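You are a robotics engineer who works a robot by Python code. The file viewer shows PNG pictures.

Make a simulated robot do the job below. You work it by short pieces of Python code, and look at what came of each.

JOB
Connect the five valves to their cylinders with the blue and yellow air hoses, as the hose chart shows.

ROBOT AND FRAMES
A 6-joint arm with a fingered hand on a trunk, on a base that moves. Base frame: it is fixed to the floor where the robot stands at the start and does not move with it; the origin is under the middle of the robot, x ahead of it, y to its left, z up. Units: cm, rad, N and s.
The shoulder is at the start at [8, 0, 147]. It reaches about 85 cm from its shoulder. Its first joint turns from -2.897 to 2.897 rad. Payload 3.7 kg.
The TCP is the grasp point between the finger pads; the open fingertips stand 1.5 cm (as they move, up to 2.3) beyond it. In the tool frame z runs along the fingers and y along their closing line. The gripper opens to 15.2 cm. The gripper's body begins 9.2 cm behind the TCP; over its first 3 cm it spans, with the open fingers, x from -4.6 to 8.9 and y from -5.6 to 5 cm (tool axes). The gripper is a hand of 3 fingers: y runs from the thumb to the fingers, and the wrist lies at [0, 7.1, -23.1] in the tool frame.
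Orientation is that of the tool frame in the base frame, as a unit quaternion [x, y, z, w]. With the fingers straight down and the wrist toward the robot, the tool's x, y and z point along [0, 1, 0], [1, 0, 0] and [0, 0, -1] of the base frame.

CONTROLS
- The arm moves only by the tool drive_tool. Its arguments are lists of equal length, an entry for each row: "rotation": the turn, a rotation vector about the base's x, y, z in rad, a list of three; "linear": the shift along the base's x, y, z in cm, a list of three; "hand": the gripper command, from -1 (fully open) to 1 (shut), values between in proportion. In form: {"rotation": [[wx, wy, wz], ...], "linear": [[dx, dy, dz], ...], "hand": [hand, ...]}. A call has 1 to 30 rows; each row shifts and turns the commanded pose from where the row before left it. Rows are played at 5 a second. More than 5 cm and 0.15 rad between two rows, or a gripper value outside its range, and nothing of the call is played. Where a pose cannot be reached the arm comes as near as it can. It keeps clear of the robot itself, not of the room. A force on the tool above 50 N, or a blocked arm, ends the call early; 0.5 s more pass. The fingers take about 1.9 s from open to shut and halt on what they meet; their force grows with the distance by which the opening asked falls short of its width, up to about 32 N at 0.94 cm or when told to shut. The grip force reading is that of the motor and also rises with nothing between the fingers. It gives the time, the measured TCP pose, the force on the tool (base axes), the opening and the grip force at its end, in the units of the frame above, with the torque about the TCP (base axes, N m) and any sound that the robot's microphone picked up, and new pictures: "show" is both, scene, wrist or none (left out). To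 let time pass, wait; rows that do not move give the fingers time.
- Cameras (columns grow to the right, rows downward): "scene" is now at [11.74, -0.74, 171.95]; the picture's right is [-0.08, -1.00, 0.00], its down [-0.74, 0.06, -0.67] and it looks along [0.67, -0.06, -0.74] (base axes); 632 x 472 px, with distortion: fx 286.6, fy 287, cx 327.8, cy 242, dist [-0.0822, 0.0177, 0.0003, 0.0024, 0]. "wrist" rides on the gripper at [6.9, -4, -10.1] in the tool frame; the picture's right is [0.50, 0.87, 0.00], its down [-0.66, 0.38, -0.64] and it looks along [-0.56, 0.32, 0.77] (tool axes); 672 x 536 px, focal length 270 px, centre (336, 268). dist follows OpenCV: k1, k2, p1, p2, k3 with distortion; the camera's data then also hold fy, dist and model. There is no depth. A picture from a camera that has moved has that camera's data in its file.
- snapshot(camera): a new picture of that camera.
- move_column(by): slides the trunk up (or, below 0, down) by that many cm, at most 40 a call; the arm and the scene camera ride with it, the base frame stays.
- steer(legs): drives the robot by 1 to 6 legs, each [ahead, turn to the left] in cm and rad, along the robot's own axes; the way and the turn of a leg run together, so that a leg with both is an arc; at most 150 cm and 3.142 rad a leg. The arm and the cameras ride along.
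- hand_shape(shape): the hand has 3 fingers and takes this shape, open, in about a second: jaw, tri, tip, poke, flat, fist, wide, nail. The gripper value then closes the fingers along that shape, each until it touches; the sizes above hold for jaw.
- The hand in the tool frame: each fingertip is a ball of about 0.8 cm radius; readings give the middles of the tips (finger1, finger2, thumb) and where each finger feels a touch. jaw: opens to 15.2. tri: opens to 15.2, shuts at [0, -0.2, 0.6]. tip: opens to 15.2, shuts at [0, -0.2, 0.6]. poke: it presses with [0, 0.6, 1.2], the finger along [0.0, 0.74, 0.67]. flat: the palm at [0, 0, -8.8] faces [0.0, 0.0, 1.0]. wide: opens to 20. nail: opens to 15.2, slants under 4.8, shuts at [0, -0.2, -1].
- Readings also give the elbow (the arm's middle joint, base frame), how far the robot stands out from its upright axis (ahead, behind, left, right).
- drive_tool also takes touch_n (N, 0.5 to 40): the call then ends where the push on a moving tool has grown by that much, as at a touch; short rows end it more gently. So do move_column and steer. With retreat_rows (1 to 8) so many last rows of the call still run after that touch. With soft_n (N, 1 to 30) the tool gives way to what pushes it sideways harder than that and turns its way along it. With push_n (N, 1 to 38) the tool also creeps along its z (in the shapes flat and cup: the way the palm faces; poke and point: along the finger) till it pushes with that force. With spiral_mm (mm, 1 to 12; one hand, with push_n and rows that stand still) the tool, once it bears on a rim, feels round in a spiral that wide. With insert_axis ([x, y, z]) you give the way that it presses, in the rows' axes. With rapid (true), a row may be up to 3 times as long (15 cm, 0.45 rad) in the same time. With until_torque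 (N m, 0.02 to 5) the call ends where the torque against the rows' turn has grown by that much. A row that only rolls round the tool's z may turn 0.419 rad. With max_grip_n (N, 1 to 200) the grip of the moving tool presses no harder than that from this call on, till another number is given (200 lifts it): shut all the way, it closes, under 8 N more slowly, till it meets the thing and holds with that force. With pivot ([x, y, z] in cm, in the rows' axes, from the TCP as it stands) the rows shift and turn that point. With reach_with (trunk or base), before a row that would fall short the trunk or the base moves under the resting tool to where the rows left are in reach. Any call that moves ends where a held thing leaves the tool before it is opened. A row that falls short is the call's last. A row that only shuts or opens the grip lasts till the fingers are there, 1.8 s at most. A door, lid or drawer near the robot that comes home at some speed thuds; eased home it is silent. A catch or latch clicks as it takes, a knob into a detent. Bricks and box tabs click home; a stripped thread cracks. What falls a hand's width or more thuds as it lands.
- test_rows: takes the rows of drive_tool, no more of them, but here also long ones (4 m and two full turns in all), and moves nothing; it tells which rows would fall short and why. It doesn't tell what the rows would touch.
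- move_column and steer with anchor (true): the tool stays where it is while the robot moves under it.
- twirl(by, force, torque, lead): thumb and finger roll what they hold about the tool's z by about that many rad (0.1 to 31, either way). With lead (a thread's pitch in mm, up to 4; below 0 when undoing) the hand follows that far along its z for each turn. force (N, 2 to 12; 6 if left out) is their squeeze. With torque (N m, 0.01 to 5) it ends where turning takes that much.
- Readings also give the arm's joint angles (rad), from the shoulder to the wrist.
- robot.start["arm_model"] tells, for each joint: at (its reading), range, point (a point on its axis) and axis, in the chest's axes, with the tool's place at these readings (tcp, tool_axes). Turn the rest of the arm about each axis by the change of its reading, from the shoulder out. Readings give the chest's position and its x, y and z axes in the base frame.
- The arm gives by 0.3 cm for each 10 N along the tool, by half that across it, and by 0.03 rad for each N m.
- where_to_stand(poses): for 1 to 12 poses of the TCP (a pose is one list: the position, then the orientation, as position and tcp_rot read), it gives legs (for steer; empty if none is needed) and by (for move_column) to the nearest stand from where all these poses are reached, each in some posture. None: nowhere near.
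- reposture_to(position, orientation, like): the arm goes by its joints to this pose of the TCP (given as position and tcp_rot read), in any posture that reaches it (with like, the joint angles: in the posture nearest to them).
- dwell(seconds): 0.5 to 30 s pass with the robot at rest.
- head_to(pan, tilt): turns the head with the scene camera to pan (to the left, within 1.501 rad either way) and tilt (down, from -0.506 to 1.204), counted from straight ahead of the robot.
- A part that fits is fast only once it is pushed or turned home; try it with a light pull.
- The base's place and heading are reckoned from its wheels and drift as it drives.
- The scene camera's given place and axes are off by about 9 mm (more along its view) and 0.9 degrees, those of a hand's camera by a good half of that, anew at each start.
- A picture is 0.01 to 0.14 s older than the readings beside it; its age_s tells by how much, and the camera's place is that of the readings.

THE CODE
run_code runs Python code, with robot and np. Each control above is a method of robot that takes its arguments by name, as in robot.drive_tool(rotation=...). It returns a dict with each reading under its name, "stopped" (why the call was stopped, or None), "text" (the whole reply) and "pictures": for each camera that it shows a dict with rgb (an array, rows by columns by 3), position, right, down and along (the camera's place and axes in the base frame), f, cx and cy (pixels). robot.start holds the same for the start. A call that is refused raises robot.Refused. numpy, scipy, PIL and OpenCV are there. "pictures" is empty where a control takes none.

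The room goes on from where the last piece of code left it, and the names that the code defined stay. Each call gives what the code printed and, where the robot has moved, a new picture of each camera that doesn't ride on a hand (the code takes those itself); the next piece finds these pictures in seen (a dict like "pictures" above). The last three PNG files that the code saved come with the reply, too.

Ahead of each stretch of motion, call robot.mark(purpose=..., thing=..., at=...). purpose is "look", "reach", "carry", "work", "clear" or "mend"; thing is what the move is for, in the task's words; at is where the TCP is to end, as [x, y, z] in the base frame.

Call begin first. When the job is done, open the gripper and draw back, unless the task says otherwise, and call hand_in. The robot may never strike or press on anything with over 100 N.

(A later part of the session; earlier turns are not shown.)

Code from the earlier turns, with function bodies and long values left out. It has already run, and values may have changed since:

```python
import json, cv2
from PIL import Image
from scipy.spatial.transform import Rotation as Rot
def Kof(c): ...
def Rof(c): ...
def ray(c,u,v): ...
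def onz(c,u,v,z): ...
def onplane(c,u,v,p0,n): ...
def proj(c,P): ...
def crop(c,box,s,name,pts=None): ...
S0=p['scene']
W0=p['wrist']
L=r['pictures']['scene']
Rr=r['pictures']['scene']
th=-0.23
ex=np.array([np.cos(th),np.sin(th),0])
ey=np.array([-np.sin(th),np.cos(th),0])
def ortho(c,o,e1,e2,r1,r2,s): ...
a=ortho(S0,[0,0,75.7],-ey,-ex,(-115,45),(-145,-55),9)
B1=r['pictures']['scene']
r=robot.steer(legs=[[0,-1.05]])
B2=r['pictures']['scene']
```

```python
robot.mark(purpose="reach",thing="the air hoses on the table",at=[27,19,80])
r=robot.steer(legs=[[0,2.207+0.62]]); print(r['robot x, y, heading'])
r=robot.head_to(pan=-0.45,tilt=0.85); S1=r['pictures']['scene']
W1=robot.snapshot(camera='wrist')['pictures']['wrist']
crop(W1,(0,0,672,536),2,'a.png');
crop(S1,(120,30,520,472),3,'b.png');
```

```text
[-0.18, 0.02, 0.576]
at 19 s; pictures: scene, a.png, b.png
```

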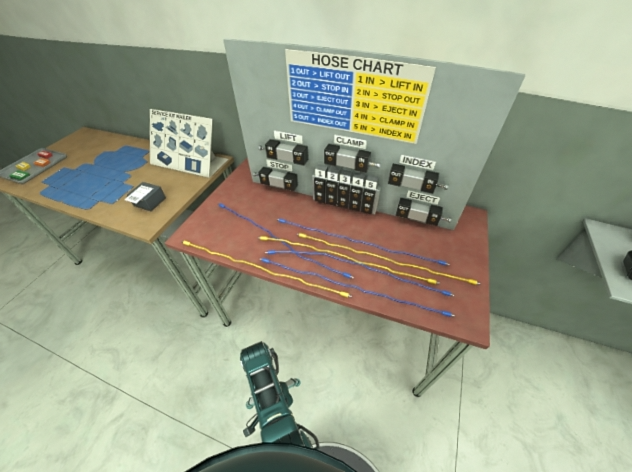

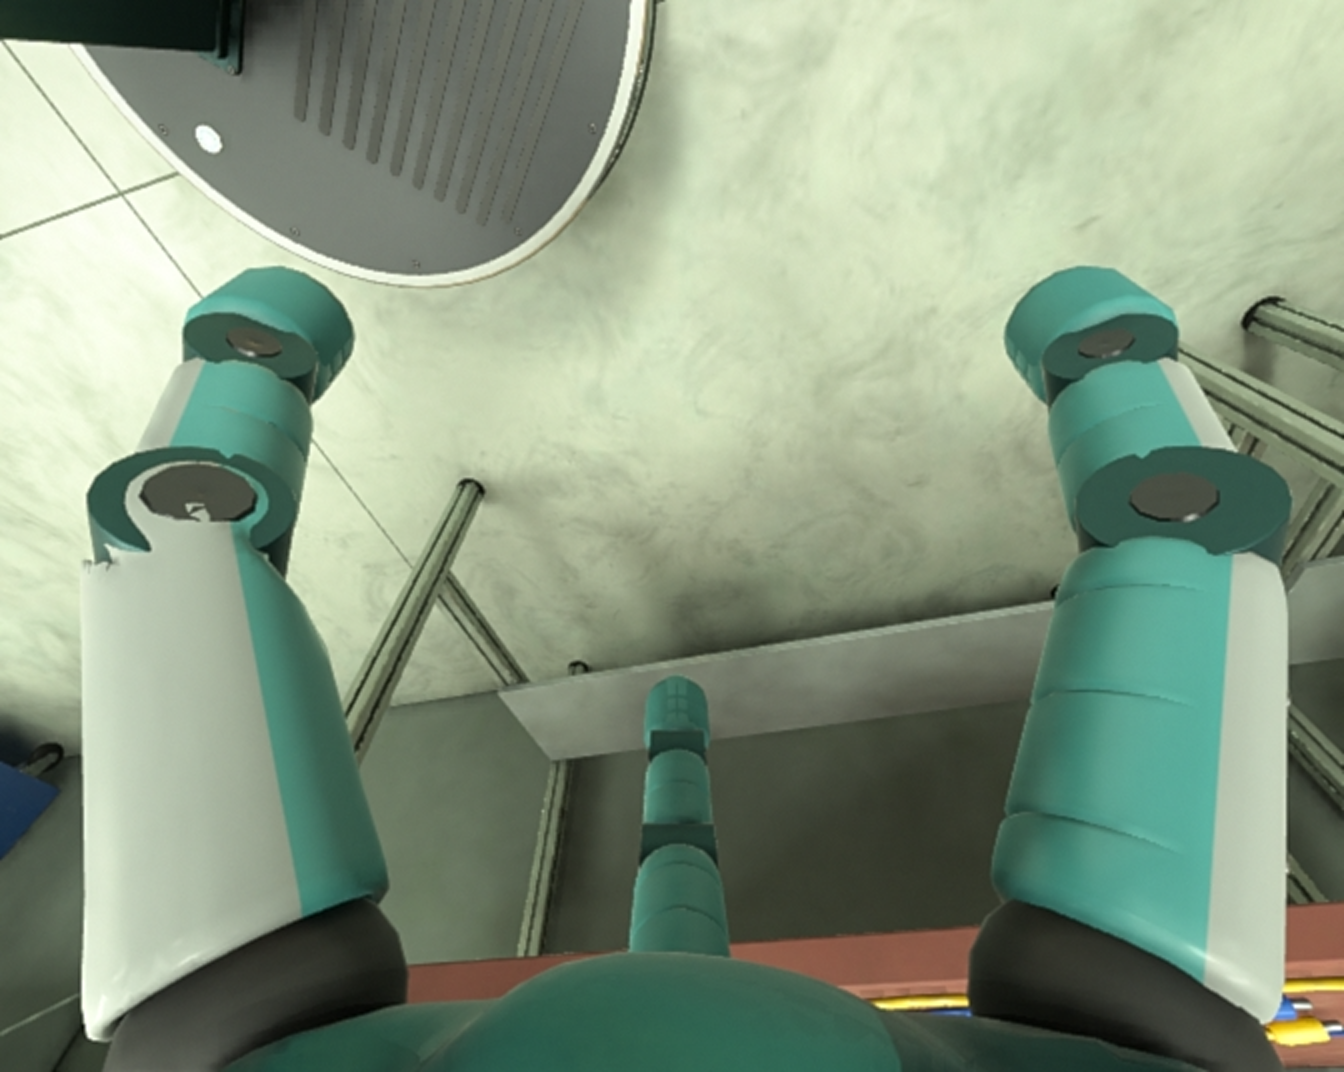

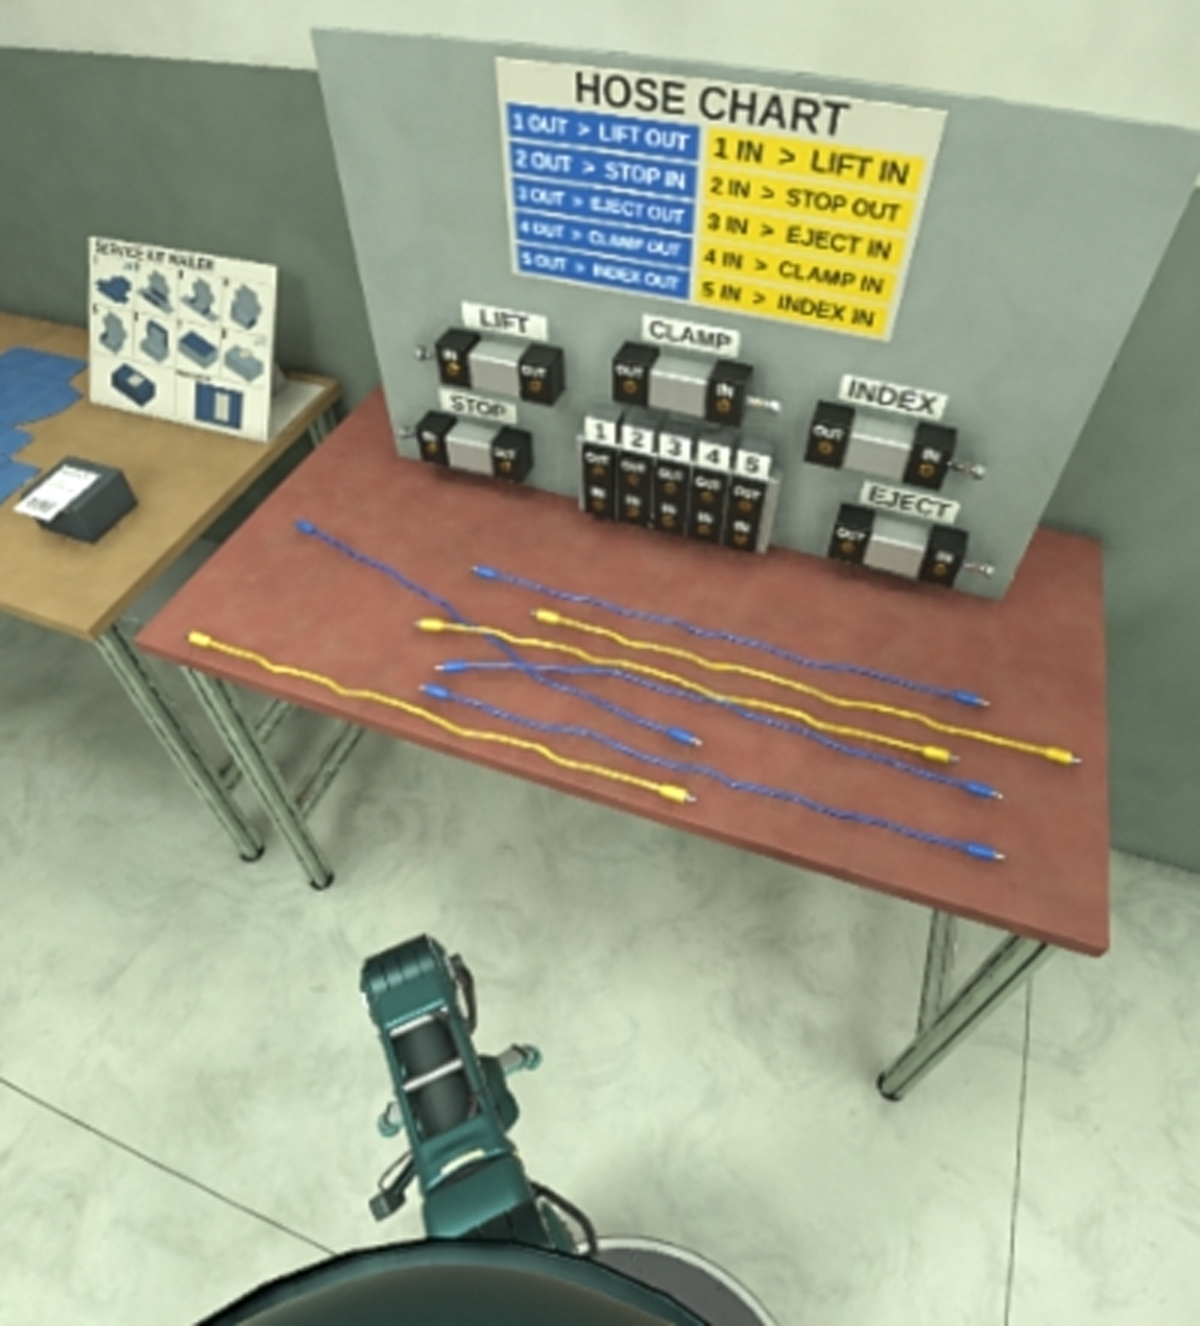

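```python
from scipy.optimize import least_squares
AM=robot.start['arm_model']
JI=[0,1,3,4,5,6]
Q0=np.array(AM['at'])[JI]; PT=np.array(AM['point'])[JI]; AX=np.array(AM['axis'])[JI]; AX/=np.linalg.norm(AX,axis=1)[:,None]
RNG=np.array(AM['range'])[JI]
TCP0=np.array(AM['tcp']); RT0=Rot.from_matrix(np.array(AM['tool_axes']).T).as_matrix()
def rodr(a,t):
    K=np.array([[0,-a[2],a[1]],[a[2],0,-a[0]],[-a[1],a[0],0]]); return np.eye(3)+np.sin(t)*K+(1-np.cos(t))*K@K
def fk(q,full=False):
    R=np.eye(3); t=np.zeros(3); pts=[];axs=[]
    for i in range(6):
        pts.append(R@PT[i]+t); axs.append(R@AX[i])
        Ri=rodr(AX[i],q[i]-Q0[i]); t=t+R@(PT[i]-Ri@PT[i]); R=R@Ri
    P=R@TCP0+t; RR=R@RT0
    return (P,RR,np.array(pts),np.array(axs)) if full else (P,RR)
def ik(P,R,q,it=60):
    q=np.array(q,float)
    for k in range(it):
        p_,R_,pts,axs=fk(q,True)
        e=np.r_[P-p_,20*Rot.from_matrix(R@R_.T).as_rotvec()]
        if np.linalg.norm(e)<1e-3: break
        J=np.vstack([np.cross(axs,p_-pts).T,20*axs.T])
        dq=J.T@np.linalg.solve(J@J.T+0.5*np.eye(6),e)
        m=np.abs(dq).max()
        if m>0.4: dq*=0.4/m
        q=np.clip(q+dq,RNG[:,0],RNG[:,1])
    return q,np.linalg.norm(e)
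def toT(P): P=np.array(P); return np.stack([P@ex,P@ey,P[...,2]],-1)
def pz(u,v): return (130+(u+.5)/4-.5,40+(v+.5)/4-.5)
ppx={'LIFT_IN':(315,518),'LIFT_OUT':(430,527),'STOP_IN':(305,631),'STOP_OUT':(411,640),'CLAMP_OUT':(557,512),'CLAMP_IN':(686,522),'INDEX_OUT':(826,560),'INDEX_IN':(958,572),'EJECT_OUT':(877,684),'EJECT_IN':(998,695),
'1OUT':(535,631),'2OUT':(585,635),'3OUT':(635,640),'4OUT':(685,644),'5OUT':(737,648),'1IN':(543,676),'2IN':(591,680),'3IN':(639,685),'4IN':(687,689),'5IN':(736,694)}
for k,(u,v) in ppx.items(): print(k,toT(onplane(S0,*pz(u,v),ex*110,ex)))
print('top',toT(onplane(S0,140,58,ex*117.2,ex)),toT(onplane(S0,439,68,ex*117.2,ex)))
a=ortho(S0,ex*110,-ey,[0,0,-1],(-95,25),(-120,-70),11); Image.fromarray(a).save('a.png')
crop(W1,(600,470,672,536),12,'b.png');
```

```text
LIFT_IN [110.    69.72 102.23]
LIFT_OUT [110.    56.19 102.13]
STOP_IN [110.    76.33  85.67]
STOP_OUT [110.    62.51  85.73]
CLAMP_OUT [110.    41.34 105.22]
CLAMP_IN [110.    27.52 105.2 ]
INDEX_OUT [110.    12.9  101.93]
INDEX_IN [110.    -0.75 101.88]
EJECT_OUT [110.     6.72  85.67]
EJECT_IN [110.    -6.91  85.8 ]
1OUT [110.    46.47  88.81]
2OUT [110.    40.47  88.88]
3OUT [110.    34.57  88.81]
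4OUT [110.    28.73  88.89]
5OUT [110.    22.73  89.01]
1IN [110.    46.63  81.94]
2IN [110.    40.65  82.03]
3IN [110.    34.78  81.97]
4IN [110.    28.96  82.07]
5IN [110.    23.09  82.03]
top [117.2   87.9  144.76] [117.2  -18.75 144.11]
at 19 s; pictures: a.png, b.png
```

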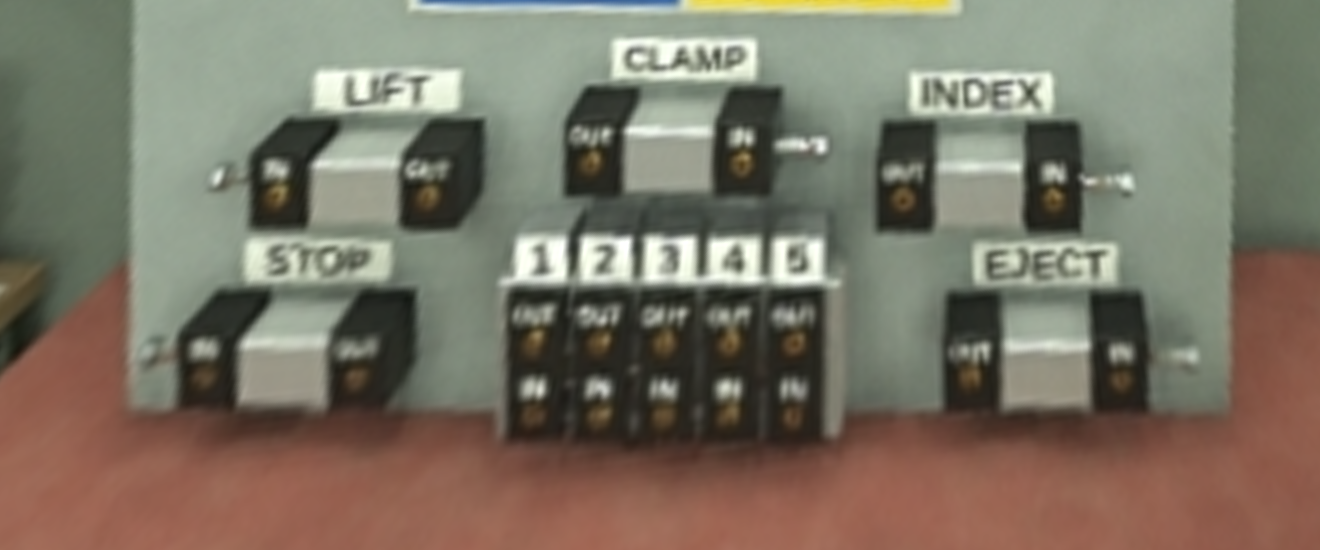

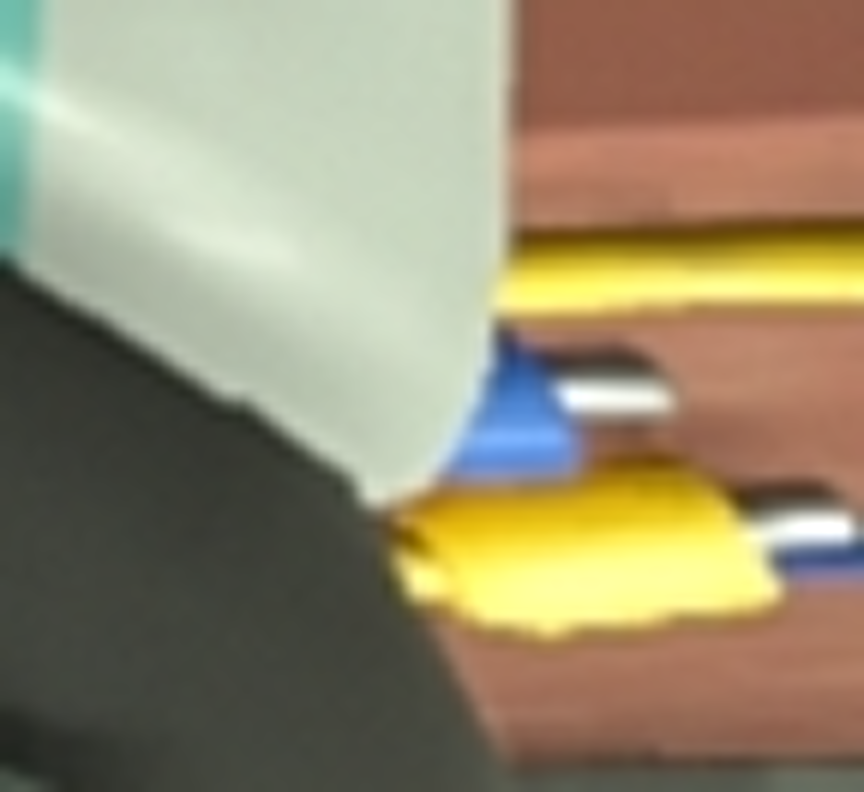

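```python
UP=np.array([0,0,1.])
def graspR(a,beta,top='thumb',roll=0):
    a=np.array(a,float); a/=np.linalg.norm(a)
    u=UP-a*(a@UP); u/=np.linalg.norm(u); u=rodr(a,roll)@u
    z=a*np.sin(beta)-u*np.cos(beta); t=a*np.cos(beta)+u*np.sin(beta)
    ang={'thumb':-np.pi/2,'f1':np.pi/6,'f2':5*np.pi/6}[top]
    s=np.cross(z,t)
    x=t*np.cos(ang)-s*np.sin(ang); y=np.cross(z,x)
    return np.array([x,y,z]).T
portsT={k:toT(onplane(S0,*pz(u,v),ex*110,ex)) for k,(u,v) in ppx.items()}
endsT={'B1L':(95.6,60.8,1),'B1R':(95.9,-14.8,-1),'Y1L':(90,47.4,1),'Y1R':(90.1,-28,-1),'Y2L':(82.1,63.6,1),'B3L':(94.8,95,1),'B3R':(75.9,21.3,-1),'B4L':(71.1,56.7,1),'B4R':(72,-19,-1),'Y3L':(67.3,95.6,1),'Y3R':(67.1,19.7,-1)}
rng=np.random.default_rng(0)
def allik(P,R,n=10):
    sols=[]
    for k in range(n):
        q=np.array([-np.arctan2(P[1],P[0]-8),rng.uniform(-.3,1),rng.uniform(.5,2),rng.uniform(-2.8,2.8),rng.uniform(-1.8,.9),rng.uniform(-3,3)])
        q,e=ik(P,R,q,40)
        if e<0.02 and not any(np.abs(q-s).max()<0.05 for s in sols): sols.append(q)
    return sols
for top in ('thumb','f1'):
  for (bx,h) in [(42,122)]:
    C=np.array([bx,34.7,h]); print(top,bx,h)
    for k in ['LIFT_IN','STOP_IN','STOP_OUT','CLAMP_IN','INDEX_IN','EJECT_IN','3IN','5OUT']:
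        print(k,allik(portsT[k]-[3,0,0]-C,graspR([1,0,0],np.radians(45),top)))
    for k,(x,y,s) in endsT.items():
        print(k,allik(np.array([x,y,76.5])-C,graspR([0,s,0],np.radians(45),top)))
```

```text
thumb 42 122
LIFT_IN [array([-0.78,  0.8 ,  1.41, -0.95, -1.03, -2.42])]
STOP_IN [array([-0.86,  0.93,  0.48, -1.59, -0.86, -1.44]), array([-0.86,  0.94,  0.48,  1.55,  0.86,  1.71])]
STOP_OUT [array([-0.66,  0.49,  1.35,  2.02,  0.75,  1.06]), array([-0.66,  0.49,  1.35, -1.13, -0.75, -2.08])]
CLAMP_IN []
INDEX_IN [array([ 0.78,  0.8 ,  1.39,  0.97, -1.02,  2.4 ])]
EJECT_IN [array([ 0.86,  0.93,  0.49, -1.56,  0.86, -1.69]), array([ 0.86,  0.93,  0.5 ,  1.58, -0.86,  1.45])]
3IN []
5OUT [array([ 0.32,  0.29,  1.8 , -2.62,  0.68, -0.45]), array([ 0.32,  0.29,  1.8 ,  0.53, -0.68,  2.69])]
B1L [array([-0.1 ,  0.53,  0.93,  1.5 , -1.46,  1.46])]
B1R []
Y1L [array([ 0.21,  0.34,  1.24,  1.48, -1.78,  1.56])]
Y1R []
Y2L [array([-0.23,  0.09,  1.59,  1.46, -1.35,  1.71])]
B3L []
B3R [array([-0.3 , -0.08,  1.79, -1.52, -1.88, -1.69])]
B4L [array([-0.03, -0.26,  1.95,  1.48, -1.55,  1.69])]
B4R [array([ 0.97,  0.28,  1.33, -1.36, -0.61, -1.77])]
Y3L [array([-1.16,  0.42,  1.11,  1.44, -0.41,  1.67])]
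Y3R [array([-0.35, -0.34,  2.01, -1.51, -1.93, -1.64])]
f1 42 122
LIFT_IN [array([-0.59,  0.98,  1.33,  0.29, -1.67,  1.52])]
STOP_IN [array([-0.69,  0.93,  0.77,  0.27, -1.06,  1.44])]
STOP_OUT [array([-0.47,  0.64,  1.37,  0.37, -1.41,  1.33])]
CLAMP_IN []
INDEX_IN [array([ 0.77,  1.31,  0.55,  0.73, -1.95,  0.29])]
EJECT_IN []
3IN [array([ 0.14,  0.46,  1.54,  0.64, -1.68,  0.85])]
5OUT [array([ 0.4 ,  0.63,  1.51,  0.75, -1.93,  0.76])]
B1L [array([-0.23,  0.83,  0.64,  0.49, -1.97, -0.46])]
B1R [array([ 0.73,  0.85,  0.6 ,  0.2 , -0.77,  1.55])]
Y1L []
Y1R []
Y2L []
B3L []
B3R [array([-0.02, -0.27,  2.25, -0.34, -1.37,  2.36])]
B4L []
B4R [array([ 1.19,  0.41,  1.42,  0.43, -1.28,  1.18])]
Y3L [array([-1.11,  0.79,  0.72,  0.7 , -1.49,  0.29])]
Y3R [array([ 0.11, -0.56,  2.42, -0.27, -1.22,  2.28])]
at 19 s; pictures: none, as the robot has not moved
```

```python
for z in (20,25,30,35):
    print(z,[onz(W0,u/2,v/2,z)[:2] for u,v in [(430,287),(655,30),(70,50),(242,72),(242,0),(215,58)]])
for z in (60,70,80): print(z,onz(W0,0,19,z))
def p1(u,v): return (120+(u+.5)/3-.5,30+(v+.5)/3-.5)
cs=[onz(S1,*p1(u,v),75) for u,v in [(137,636),(1108,945),(1103,542),(399,457),(1004,598)]]
print(cs); d=cs[0]-cs[1]; print(np.arctan2(-d[0],d[1])); d=cs[3]-cs[4]; print(np.arctan2(-d[0],d[1]))
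print(toT(np.array(cs)))
print(S1['position'])
for top in ('thumb',):
  for (bx,h) in [(48,120),(48,132)]:
    C=np.array([bx,34.7,h]); print(top,bx,h)
    for k in ['LIFT_IN','STOP_IN','STOP_OUT','CLAMP_IN','INDEX_IN','EJECT_IN','1IN','2IN','3IN','5OUT']:
        print(k,allik(portsT[k]-[3,0,0]-C,graspR([1,0,0],np.radians(45),top)))
    for k,(x,y,s) in endsT.items():
        print(k,allik(np.array([x,y,76.5])-C,graspR([0,s,0],np.radians(45),top)))
```

```text
20 [array([ 13.11, -24.34]), array([25.86,  9.34]), array([-22.15, -19.89]), array([ -7.77, -13.47]), array([-8.04, -7.83]), array([-10.08, -13.62])]
25 [array([ 14.25, -22.11]), array([26.09,  9.16]), array([-18.48, -17.98]), array([ -5.13, -12.02]), array([-5.38, -6.79]), array([ -7.28, -12.16])]
30 [array([ 15.39, -19.88]), array([26.31,  8.97]), array([-14.82, -16.07]), array([ -2.5 , -10.57]), array([-2.73, -5.74]), array([ -4.48, -10.7 ])]
35 [array([ 16.53, -17.65]), array([26.54,  8.79]), array([-11.15, -14.16]), array([ 0.14, -9.12]), array([-0.08, -4.69]), array([-1.68, -9.23])]
60 [ 4.76 -5.58 60.  ]
70 [12.9  -1.44 70.  ]
80 [21.04  2.71 80.  ]
[array([86.61, 88.22, 75.  ]), array([ 55.22, -48.66,  75.  ]), array([127.29, -64.93,  75.  ]), array([134.84,  60.54,  75.  ]), array([111.39, -45.36,  75.  ])]
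-0.22544479086158717
-0.21791313151256891
[[ 64.22 105.64  75.  ]
 [ 64.86 -34.79  75.  ]
 [138.74 -34.2   75.  ]
 [117.49  89.69  75.  ]
 [118.8  -18.77  75.  ]]
[ 11.13   2.7  171.79]
thumb 48 120
LIFT_IN [array([-0.87,  0.73,  1.65, -0.96, -1.18, -2.54])]
STOP_IN [array([-0.95,  0.7 ,  1.03, -1.35, -0.98, -1.83])]
STOP_OUT [array([-0.75,  0.36,  1.64, -1.06, -0.9 , -2.22])]
CLAMP_IN []
INDEX_IN [array([ 0.87,  0.73,  1.63,  0.98, -1.17,  2.52])]
EJECT_IN [array([ 0.95,  0.7 ,  1.03,  1.35, -0.98,  1.83])]
1IN [array([-0.38,  0.09,  1.88, -0.7 , -0.61, -2.5 ]), array([-0.38,  0.09,  1.88,  2.44,  0.61,  0.64])]
2IN [array([-0.2 ,  0.04,  1.94,  2.75,  0.54,  0.36]), array([-0.2 ,  0.04,  1.94, -0.39, -0.54, -2.78])]
3IN []
5OUT [array([ 0.38,  0.17,  2.06, -2.61,  0.83, -0.41]), array([ 0.38,  0.17,  2.06,  0.53, -0.83,  2.73])]
B1L [array([-0.12,  0.3 ,  1.38,  1.47, -1.46,  1.69])]
B1R [array([ 0.62,  0.65,  0.78, -1.56, -0.95, -1.46]), array([0.61, 0.65, 0.78, 1.58, 0.95, 1.68])]
Y1L [array([ 0.25,  0.15,  1.59,  1.52, -1.83,  1.72])]
Y1R []
Y2L [array([-0.28, -0.08,  1.86,  1.42, -1.31,  1.81])]
B3L []
B3R [array([-0.38, -0.25,  2.02, -1.56, -1.96, -1.75])]
B4L [array([-0.05, -0.44,  2.15,  1.48, -1.54,  1.71])]
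B4R [array([1.11, 0.19, 1.54, 2.05, 0.52, 1.08]), array([ 1.11,  0.19,  1.55, -1.09, -0.52, -2.06])]
Y3L [array([-1.29,  0.34,  1.31,  1.02, -0.33,  2.12]), array([-1.29,  0.34,  1.31, -2.13,  0.33, -1.02])]
Y3R []
thumb 48 132
LIFT_IN [array([-0.87,  0.56,  1.48, -1.12, -1.01, -2.2 ])]
STOP_IN []
STOP_OUT [array([-0.75,  0.34,  1.22, -1.46, -0.75, -1.64]), array([-0.75,  0.34,  1.22,  1.68,  0.76,  1.5 ])]
CLAMP_IN [array([ 0.24,  0.21,  2.2 ,  0.29, -0.95,  2.95]), array([ 0.24,  0.21,  2.2 , -2.85,  0.95, -0.19])]
INDEX_IN [array([ 0.87,  0.56,  1.46,  1.13, -1.  ,  2.18])]
EJECT_IN []
1IN [array([-0.38,  0.08,  1.44,  1.66,  0.38,  1.51]), array([-0.38,  0.08,  1.44, -1.48, -0.38, -1.64])]
2IN [array([-0.2 ,  0.02,  1.5 , -1.34, -0.2 , -1.79]), array([-0.2 ,  0.02,  1.5 ,  1.8 ,  0.2 ,  1.36])]
3IN []
5OUT [array([ 0.38,  0.06,  1.72,  0.92, -0.49,  2.24]), array([ 0.38,  0.06,  1.72, -2.22,  0.49, -0.9 ])]
B1L [array([-0.12,  0.46,  0.63,  1.55, -1.42,  1.1 ])]
B1R []
Y1L [array([ 0.25,  0.24,  1.  ,  1.4 , -1.77,  1.21])]
Y1R []
Y2L [array([-0.28, -0.02,  1.34,  1.56, -1.27,  1.33])]
B3L []
B3R [array([-0.38, -0.19,  1.5 , -1.38, -1.91, -1.27])]
B4L [array([-0.05, -0.36,  1.64,  1.5 , -1.5 ,  1.28])]
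B4R [array([1.11, 0.28, 0.94, 1.09, 0.52, 2.15]), array([ 1.11,  0.28,  0.94, -2.05, -0.52, -0.99])]
Y3L [array([-1.29,  0.56,  0.44,  2.59, -0.55,  0.46]), array([-1.29,  0.56,  0.44, -0.55,  0.55, -2.69])]
Y3R [array([ 2.63, -0.99,  1.67,  1.93, -1.18,  0.64])]
at 19 s; pictures: none, as the robot has not moved
```

```python
def best(P,R,C,hd=0,n=6):
    Rb=rodr(UP,hd)
    out=[]
    for q in allik(Rb.T@(P-C),Rb.T@R,n):
        m=np.minimum(q-RNG[:,0],RNG[:,1]-q); 
        out.append(q)
    return out
for top in ('f1',):
  for (bx,by,h) in [(48,20,128),(48,20,136),(48,34.7,132)]:
    C=np.array([bx,by,h]); print(top,bx,by,h)
    for k in ['STOP_IN','LIFT_IN','CLAMP_IN','INDEX_IN','EJECT_IN','EJECT_OUT','1IN','3IN','3OUT','5OUT']:
        print(k,best(portsT[k]-[3,0,0],graspR([1,0,0],np.radians(45),top),C))
    for k,(x,y,s) in endsT.items():
        print(k,best(np.array([x,y,76.5]),graspR([0,s,0],np.radians(45),top),C))
```

```text
f1 48 20 128
STOP_IN []
LIFT_IN [array([-0.86,  1.07,  0.87,  0.13, -1.26,  1.67])]
CLAMP_IN []
INDEX_IN []
EJECT_IN [array([ 0.73,  0.65,  1.12,  0.71, -1.86,  0.26])]
EJECT_OUT [array([ 0.48,  0.4 ,  1.56,  0.73, -1.84,  0.57])]
1IN [array([-0.5 ,  0.39,  1.43,  0.37, -1.22,  1.29])]
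3IN [array([-0.23,  0.26,  1.63,  0.5 , -1.4 ,  1.07])]
3OUT [array([-0.22,  0.32,  1.81,  0.49, -1.61,  1.18])]
5OUT [array([ 0.09,  0.3 ,  1.85,  0.64, -1.77,  0.97])]
B1L []
B1R [array([ 0.56,  0.3 ,  1.36,  0.03, -0.97,  1.81])]
Y1L []
Y1R [array([ 0.89,  0.45,  1.12,  0.29, -0.93,  1.39]), array([ 0.89,  0.45,  1.12, -2.85,  0.93, -1.75])]
Y2L [array([-0.75,  0.44,  1.14,  0.67, -1.77,  0.05])]
B3L []
B3R []
B4L [array([-0.82,  0.04,  1.71,  0.71, -1.86,  0.23])]
B4R [array([ 1.2 , -0.08,  1.85,  0.44, -1.23,  1.14])]
Y3L []
Y3R [array([-1.22, -0.46,  2.14, -0.7 , -1.76, -2.8 ])]
f1 48 20 136
STOP_IN []
LIFT_IN [array([-0.86,  1.02,  0.68,  0.14, -1.02,  1.64])]
CLAMP_IN [array([-0.04,  0.43,  2.  ,  0.62, -1.94,  1.22])]
INDEX_IN []
EJECT_IN [array([ 0.73,  0.69,  0.74,  0.68, -1.59,  0.04])]
EJECT_OUT [array([ 0.48,  0.37,  1.3 ,  0.69, -1.62,  0.38])]
1IN [array([-0.5 ,  0.4 ,  1.1 ,  0.43, -0.94,  1.15])]
3IN [array([-0.23,  0.25,  1.33,  0.55, -1.14,  0.92])]
3OUT [array([-0.22,  0.26,  1.59,  0.5 , -1.36,  1.05])]
5OUT [array([ 0.09,  0.23,  1.63,  0.62, -1.54,  0.8 ])]
B1L []
B1R [array([ 0.56,  0.36,  0.95,  0.05, -0.62,  1.79])]
Y1L [array([-0.33,  0.48,  0.75,  0.5 , -1.72, -0.49])]
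Y1R [array([ 0.89,  0.6 ,  0.53, -2.66,  0.52, -2.  ]), array([ 0.89,  0.6 ,  0.53,  0.49, -0.52,  1.14])]
Y2L []
B3L []
B3R [array([-0.83, -0.25,  1.7 , -0.7 , -1.33, -2.94])]
B4L [array([-0.82,  0.07,  1.38,  0.67, -1.62,  0.03])]
B4R [array([ 1.2 , -0.06,  1.52,  0.52, -0.95,  0.98]), array([ 1.2 , -0.06,  1.52, -2.62,  0.95, -2.16])]
Y3L []
Y3R []
f1 48 34.7 132
STOP_IN [array([-0.76,  0.73,  0.8 ,  0.24, -0.88,  1.48])]
LIFT_IN [array([-0.66,  0.68,  1.55,  0.25, -1.58,  1.55])]
CLAMP_IN []
INDEX_IN []
EJECT_IN []
EJECT_OUT [array([ 0.74,  0.68,  0.9 ,  0.68, -1.72,  0.12])]
1IN [array([-0.15,  0.23,  1.52,  0.55, -1.31,  0.94])]
3IN [array([ 0.16,  0.23,  1.51,  0.65, -1.49,  0.68])]
3OUT [array([ 0.17,  0.27,  1.73,  0.65, -1.69,  0.82])]
5OUT [array([ 0.45,  0.37,  1.57,  0.72, -1.82,  0.58])]
B1L [array([-0.26,  0.67,  0.56,  0.47, -1.74, -0.54])]
B1R []
Y1L []
Y1R []
Y2L [array([-0.44,  0.18,  1.39,  0.59, -1.94, -0.21])]
B3L []
B3R [array([-0.03, -0.47,  1.99, -0.42, -0.95,  2.55]), array([-0.03, -0.47,  1.99,  2.72,  0.95, -0.59])]
B4L []
B4R [array([ 1.33,  0.36,  1.11,  0.57, -1.03,  0.86])]
Y3L []
Y3R [array([ 0.24, -0.72,  2.09, -0.27, -0.71,  2.29])]
at 19 s; pictures: none, as the robot has not moved
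```

```python
from scipy.spatial.transform import Slerp
ST={'r':None,'hand':-1.0}
LOG=[]
def upd(r):
    ST['r']=r; LOG.append({k:v for k,v in r.items() if k not in('pictures',)}); return r
def cur():
    r=ST['r']; return np.array(r['position']),Rot.from_quat(r['tcp_rot']).as_matrix()
def curq(): return np.array(ST['r']['joint angles'])[JI]
def chest(): r=ST['r']; return np.array(r['chest position']),np.array(r['chest axes']).T
def brief(r=None):
    r=r or ST['r']
    print('t',r['time'],'stop',r['stopped'],'P',r['position'],'F',r['force'],'w',r['grip_width'],'ff',r['finger_force'],'q',r['joint angles'],'chest z',r['chest position'][2])
    for k in r:
        if k not in ('stopped','text','time','position','tcp_rot','force','torque','grip_width','finger_force','shape','joint angles','elbow','trunk travel left (down, up)','robot x, y, heading','stands out','chest position','chest axes','head pan, tilt','pictures'): print('  ',k,r[k])
def mkpath(wps,v=4.0,w=0.125,sm=3,start=None,dh=0.2):
    P0,R0=start if start is not None else cur()
    Ps=[P0];Rs=[R0];Hs=[ST['hand']];s=[0.]
    for wp in wps:
        P,R,h=wp[:3]; vv=wp[3] if len(wp)>3 else v
        P=Ps[-1] if P is None else np.array(P,float); R=Rs[-1] if R is None else R; h=Hs[-1] if h is None else h
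        n=max(np.linalg.norm(P-Ps[-1])/vv,Rot.from_matrix(R@Rs[-1].T).magnitude()/w,abs(h-Hs[-1])/dh,1e-3)
        Ps.append(P);Rs.append(R);Hs.append(h);s.append(s[-1]+n)
    s=np.array(s); N=max(int(np.ceil(s[-1])),1); t=np.linspace(0,s[-1],N+1); t[-1]=s[-1]
    Pp=np.array([np.interp(t,s,np.array(Ps)[:,i]) for i in range(3)]).T; Hh=np.interp(t,s,Hs)
    Q=Slerp(s,Rot.from_matrix(np.array(Rs)))(t).as_quat()
    for i in range(1,len(Q)):
        if Q[i]@Q[i-1]<0: Q[i]*=-1
    X=np.c_[Pp,Q,Hh]
    if sm>1:
        X=np.r_[np.repeat(X[:1],sm-1,0),X,np.repeat(X[-1:],sm-1,0)]
        X=np.array([X[i:i+sm].mean(0) for i in range(len(X)-sm+1)])
    return X
def rows(X):
    Rr_=Rot.from_quat(X[:,3:7])
    return dict(rotation=(Rr_[1:]*Rr_[:-1].inv()).as_rotvec().tolist(),linear=np.diff(X[:,:3],axis=0).tolist(),hand=np.clip(X[1:,7],-1,1).tolist())
def simq(X,q=None,C=None):
    q=curq() if q is None else q; C0,Rb=chest(); C=C0 if C is None else C; qs=[];es=[]
    for x in X:
        q,e=ik(Rb.T@(x[:3]-C),Rb.T@Rot.from_quat(x[3:7]).as_matrix(),q); qs.append(q); es.append(e)
    return np.array(qs),np.array(es)
def play(X,check=True,**kw):
    if check:
        qs,es=simq(X)
        if es.max()>0.3: print(np.c_[qs,es]); raise Exception('path not reachable')
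    rw=rows(X); n=len(rw['hand']); k=int(np.ceil(n/30)); m=int(np.ceil(n/k))
    for i in range(0,n,m):
        kk=dict(kw)
        if i+m<n: kk.pop('show',None)
        r=upd(robot.drive_tool(**{a:b[i:i+m] for a,b in rw.items()},**kk))
        ST['hand']=rw['hand'][min(i+m,n)-1]
        if r['stopped']: print('STOPPED',r['stopped']); break
    return r
def go(wps,v=4.0,w=0.125,sm=3,**kw): return play(mkpath(wps,v,w,sm),**kw)
def snap(c):
    r=robot.snapshot(camera=c); return r['pictures'][c]
upd(r); brief()
C,Rb=chest()
Pg=C+Rb@np.array([42,20,-40.]); Rg=Rb@graspR([0,1,0],np.radians(45),'f1')
X=mkpath([(Pg,Rg,0.35)])
qs,es=simq(X); print(np.c_[qs,es])
print(robot.test_rows(**rows(X))['text'])
```

```text
t 19.1 stop None P [27.75, 17.88, 79.74] F [-0.4, 0.0, -0.5] w 15.15 ff 0.1 q [-0.002, 0.131, 0.0, 1.154, 0.002, -1.983, 0.003] chest z 146.94
   fingertips [[7.25, 4.25, 0.6], [-7.29, 4.21, 0.63], [0.04, -8.41, 0.61]]
[[ 0.    0.13  1.15 -0.   -1.98 -0.    0.  ]
 [-0.    0.12  1.21  0.01 -2.01 -0.02  0.41]
 [-0.02  0.11  1.31  0.05 -2.01 -0.06  2.74]
 [-0.03  0.11  1.44  0.11 -2.01 -0.1   6.12]
 [-0.05  0.12  1.56  0.17 -2.01 -0.13  9.41]
 [-0.05  0.14  1.66  0.25 -2.01 -0.15 12.6 ]
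 [-0.06  0.18  1.74  0.35 -2.01 -0.15 15.58]
 [-0.05  0.22  1.8   0.47 -2.01 -0.13 18.1 ]
 [-0.05  0.27  1.83  0.6  -2.01 -0.09 19.77]
 [-0.05  0.33  1.83  0.73 -2.01 -0.06 20.39]
 [-0.06  0.37  1.81  0.8  -2.01 -0.04 20.29]
 [-0.07  0.39  1.8   0.84 -2.01 -0.04 20.12]]
would fall short: row 2, 3, 4, 5, 6, 7, 8, 9, 10, 11 (row 2: joint 5 at its end (1 is at the shoulder); short by 2.8 cm and 0.07 rad; no clear posture reaches the last pose from here; with reach_with the robot looks for a place from which the rows are in reach)
fingertips at the last pose, as now bent (base frame): [[20.8, 45.1, 112.5], [31.8, 41.6, 103.5], [19.6, 33.7, 103.5]]
at 19 s; pictures: scene
```

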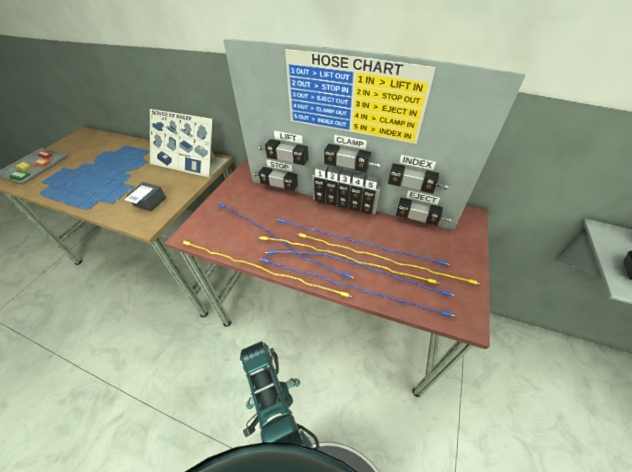

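```python
def fkw(q,C=None):
    C0,Rb=chest(); C=C0 if C is None else C; P,R=fk(q); return C+Rb@P,Rb@R
def ikw(P,R,q=None,C=None):
    C0,Rb=chest(); C=C0 if C is None else C
    return ik(Rb.T@(np.array(P)-C),Rb.T@R,curq() if q is None else q)
def jwps(q0,q1,h0=None,h1=None,n=8):
    out=[]
    for t in np.linspace(0,1,n+1)[1:]:
        P,R=fkw(q0+(q1-q0)*t); out.append((P,R,None if h1 is None else h0+(h1-h0)*t))
    return out
Pg=C+Rb@np.array([40,-24,-46.]); Rg=Rb@graspR([0,-1,0],np.radians(45),'f1')
q1,e=ikw(Pg,Rg,np.array([.5,.3,1.4,.1,-1,1.6])); print(q1,e)
X=mkpath(jwps(curq(),q1,-1,0.3))
qs,es=simq(X); print(np.c_[qs,es,toT(X[:,:3])])
t=robot.test_rows(**rows(X)); print(t['text'])
```

```text
[ 0.38 -0.03  2.01 -0.09 -1.29  2.  ] 4.9639589686494655e-06
[[  0.     0.13   1.15  -0.    -1.98  -0.     0.    22.94  23.74  79.74]
 [  0.01   0.13   1.17  -0.    -1.97   0.03   0.    23.6   23.75  79.9 ]
 [  0.02   0.12   1.2   -0.    -1.96   0.09   0.    24.92  23.77  80.21]
 [  0.04   0.11   1.24  -0.    -1.93   0.18   0.    26.87  23.78  80.72]
 [  0.05   0.1    1.28  -0.01  -1.89   0.28   0.    28.77  23.68  81.33]
 [  0.07   0.1    1.32  -0.01  -1.86   0.37   0.    30.61  23.47  82.05]
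 [  0.09   0.09   1.36  -0.02  -1.83   0.46   0.    32.34  23.14  82.9 ]
 [  0.1    0.08   1.4   -0.02  -1.8    0.55   0.    33.97  22.72  83.81]
 [  0.12   0.07   1.44  -0.02  -1.76   0.64   0.    35.5   22.23  84.8 ]
 [  0.14   0.07   1.47  -0.03  -1.73   0.73   0.    36.88  21.65  85.86]
 [  0.15   0.06   1.51  -0.03  -1.7    0.82   0.    38.14  21.01  86.94]
 [  0.17   0.05   1.55  -0.04  -1.67   0.91   0.    39.28  20.31  88.07]
 [  0.19   0.04   1.59  -0.04  -1.64   1.     0.    40.28  19.58  89.2 ]
 [  0.2    0.04   1.62  -0.05  -1.6    1.09   0.    41.16  18.82  90.34]
 [  0.22   0.03   1.66  -0.05  -1.57   1.18   0.    41.91  18.04  91.48]
 [  0.24   0.02   1.7   -0.05  -1.54   1.27   0.    42.56  17.26  92.6 ]
 [  0.26   0.02   1.74  -0.06  -1.51   1.36   0.    43.11  16.5   93.71]
 [  0.27   0.01   1.78  -0.06  -1.48   1.45   0.    43.55  15.75  94.8 ]
 [  0.29   0.     1.82  -0.07  -1.44   1.54   0.    43.93  15.04  95.86]
 [  0.31  -0.01   1.85  -0.07  -1.41   1.63   0.    44.23  14.36  96.9 ]
 [  0.32  -0.01   1.89  -0.07  -1.38   1.72   0.    44.47  13.75  97.93]
 [  0.34  -0.02   1.93  -0.08  -1.35   1.81   0.    44.68  13.18  98.94]
 [  0.36  -0.03   1.97  -0.08  -1.32   1.9    0.    44.84  12.67  99.94]
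 [  0.37  -0.03   1.99  -0.09  -1.3    1.96   0.    44.95  12.34 100.61]
 [  0.38  -0.03   2.01  -0.09  -1.29   2.     0.    45.    12.17 100.94]]
every row is in reach
fingertips at the last pose, as now bent (base frame): [[49.9, -3.7, 106.5], [38.9, -0.1, 97.5], [51.2, 7.8, 97.5]]
at 19 s; pictures: scene
```

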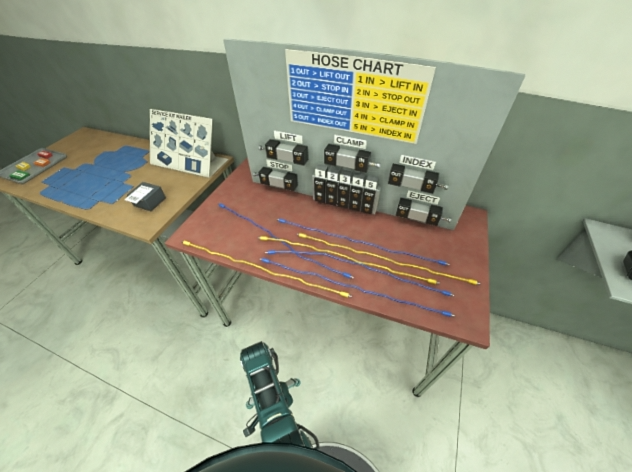

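```python
robot.mark(purpose="reach",thing="yellow air hose, right plug",at=(90*ex-28*ey+76.5*UP).tolist())
r=play(X,show='wrist'); brief(); print(Pg)
Wa=r['pictures']['wrist']; crop(Wa,(0,0,672,536),2,'a.png');
```

```text
t 24.3 stop None P [46.41, 1.56, 100.87] F [0.0, 0.1, 0.2] w 5.34 ff 0.1 q [0.372, -0.038, 0.0, 2.009, -0.096, -1.286, 1.997] chest z 146.94
   fingertips [[2.97, 1.68, 0.58], [-3.0, 1.64, 0.57], [0.03, -3.5, 0.6]]
   joints allow a turn about the tool's z of [0.698, -1.047]
[ 46.59   1.59 100.94]
at 24 s; pictures: scene, a.png
```

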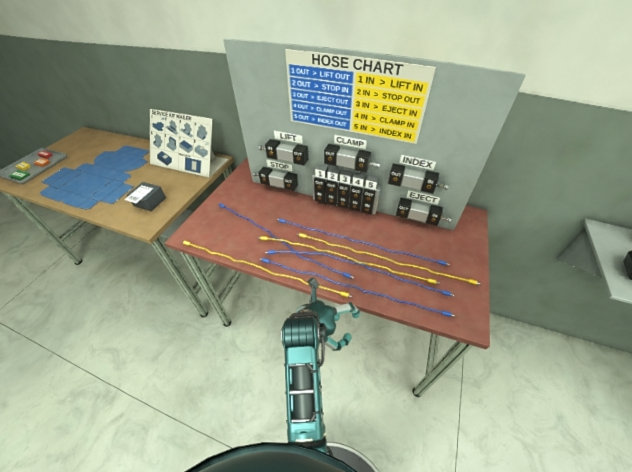

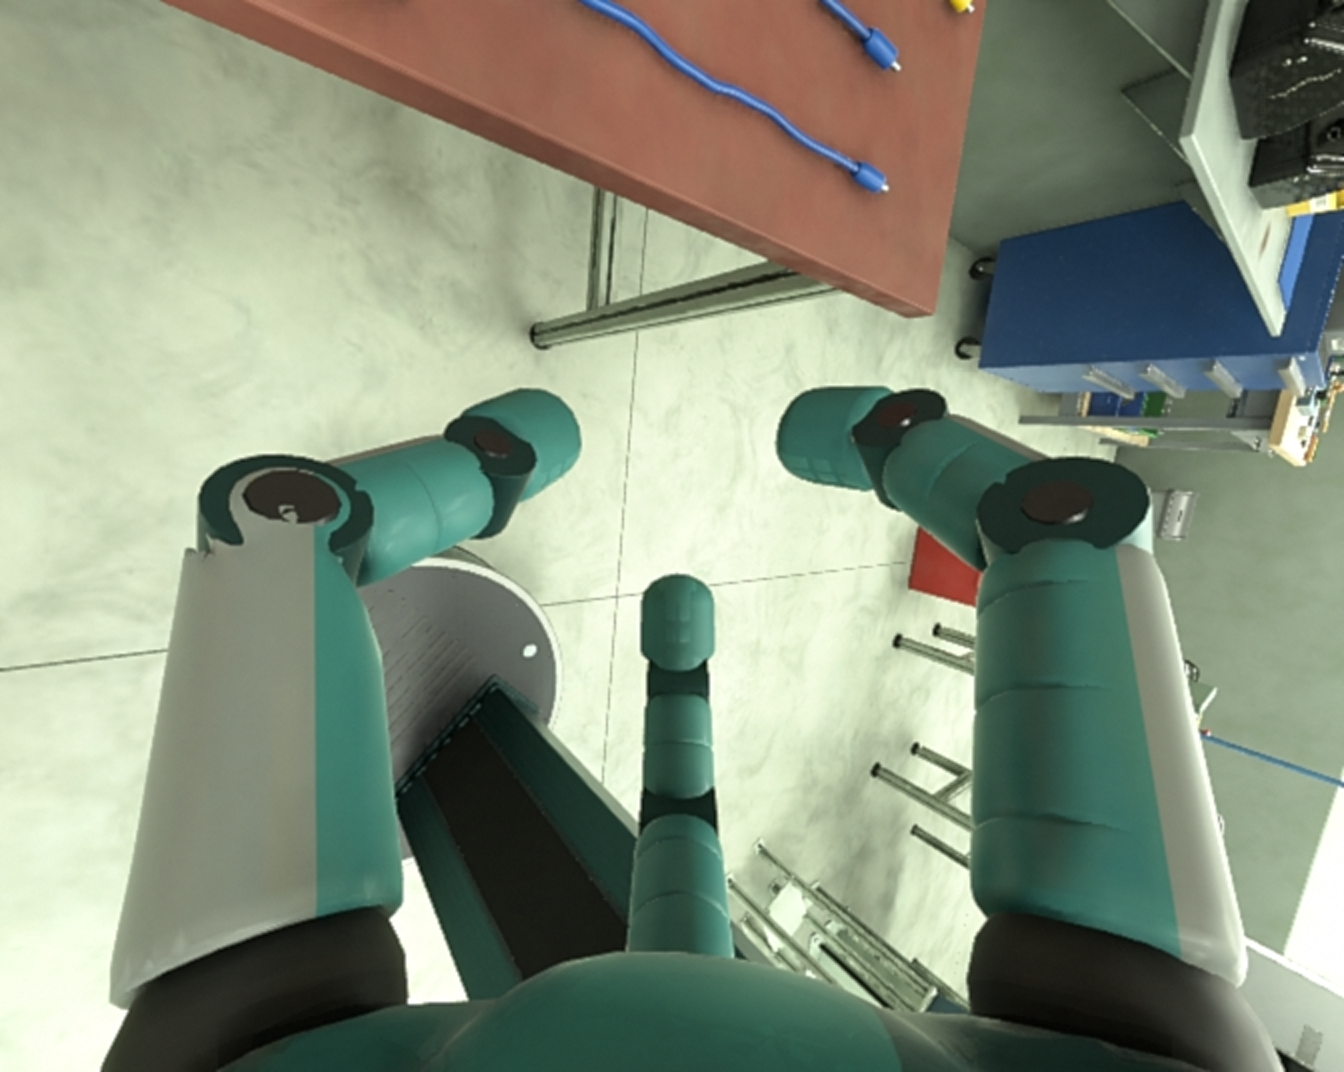

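```python
r=upd(robot.steer(legs=[[53.0,-0.81]])); print(r['stopped'],r['robot x, y, heading'],r['position'])
r=upd(robot.head_to(pan=0.12,tilt=1.0)); S2=r['pictures']['scene']
W2=snap('wrist')
crop(S2,(0,0,632,472),2.4,'a.png');crop(W2,(0,0,672,536),2,'b.png');
```

```text
None [50.59, 8.88, -0.228] [84.01, -23.4, 100.84]
at 29 s; pictures: scene, a.png, b.png
```

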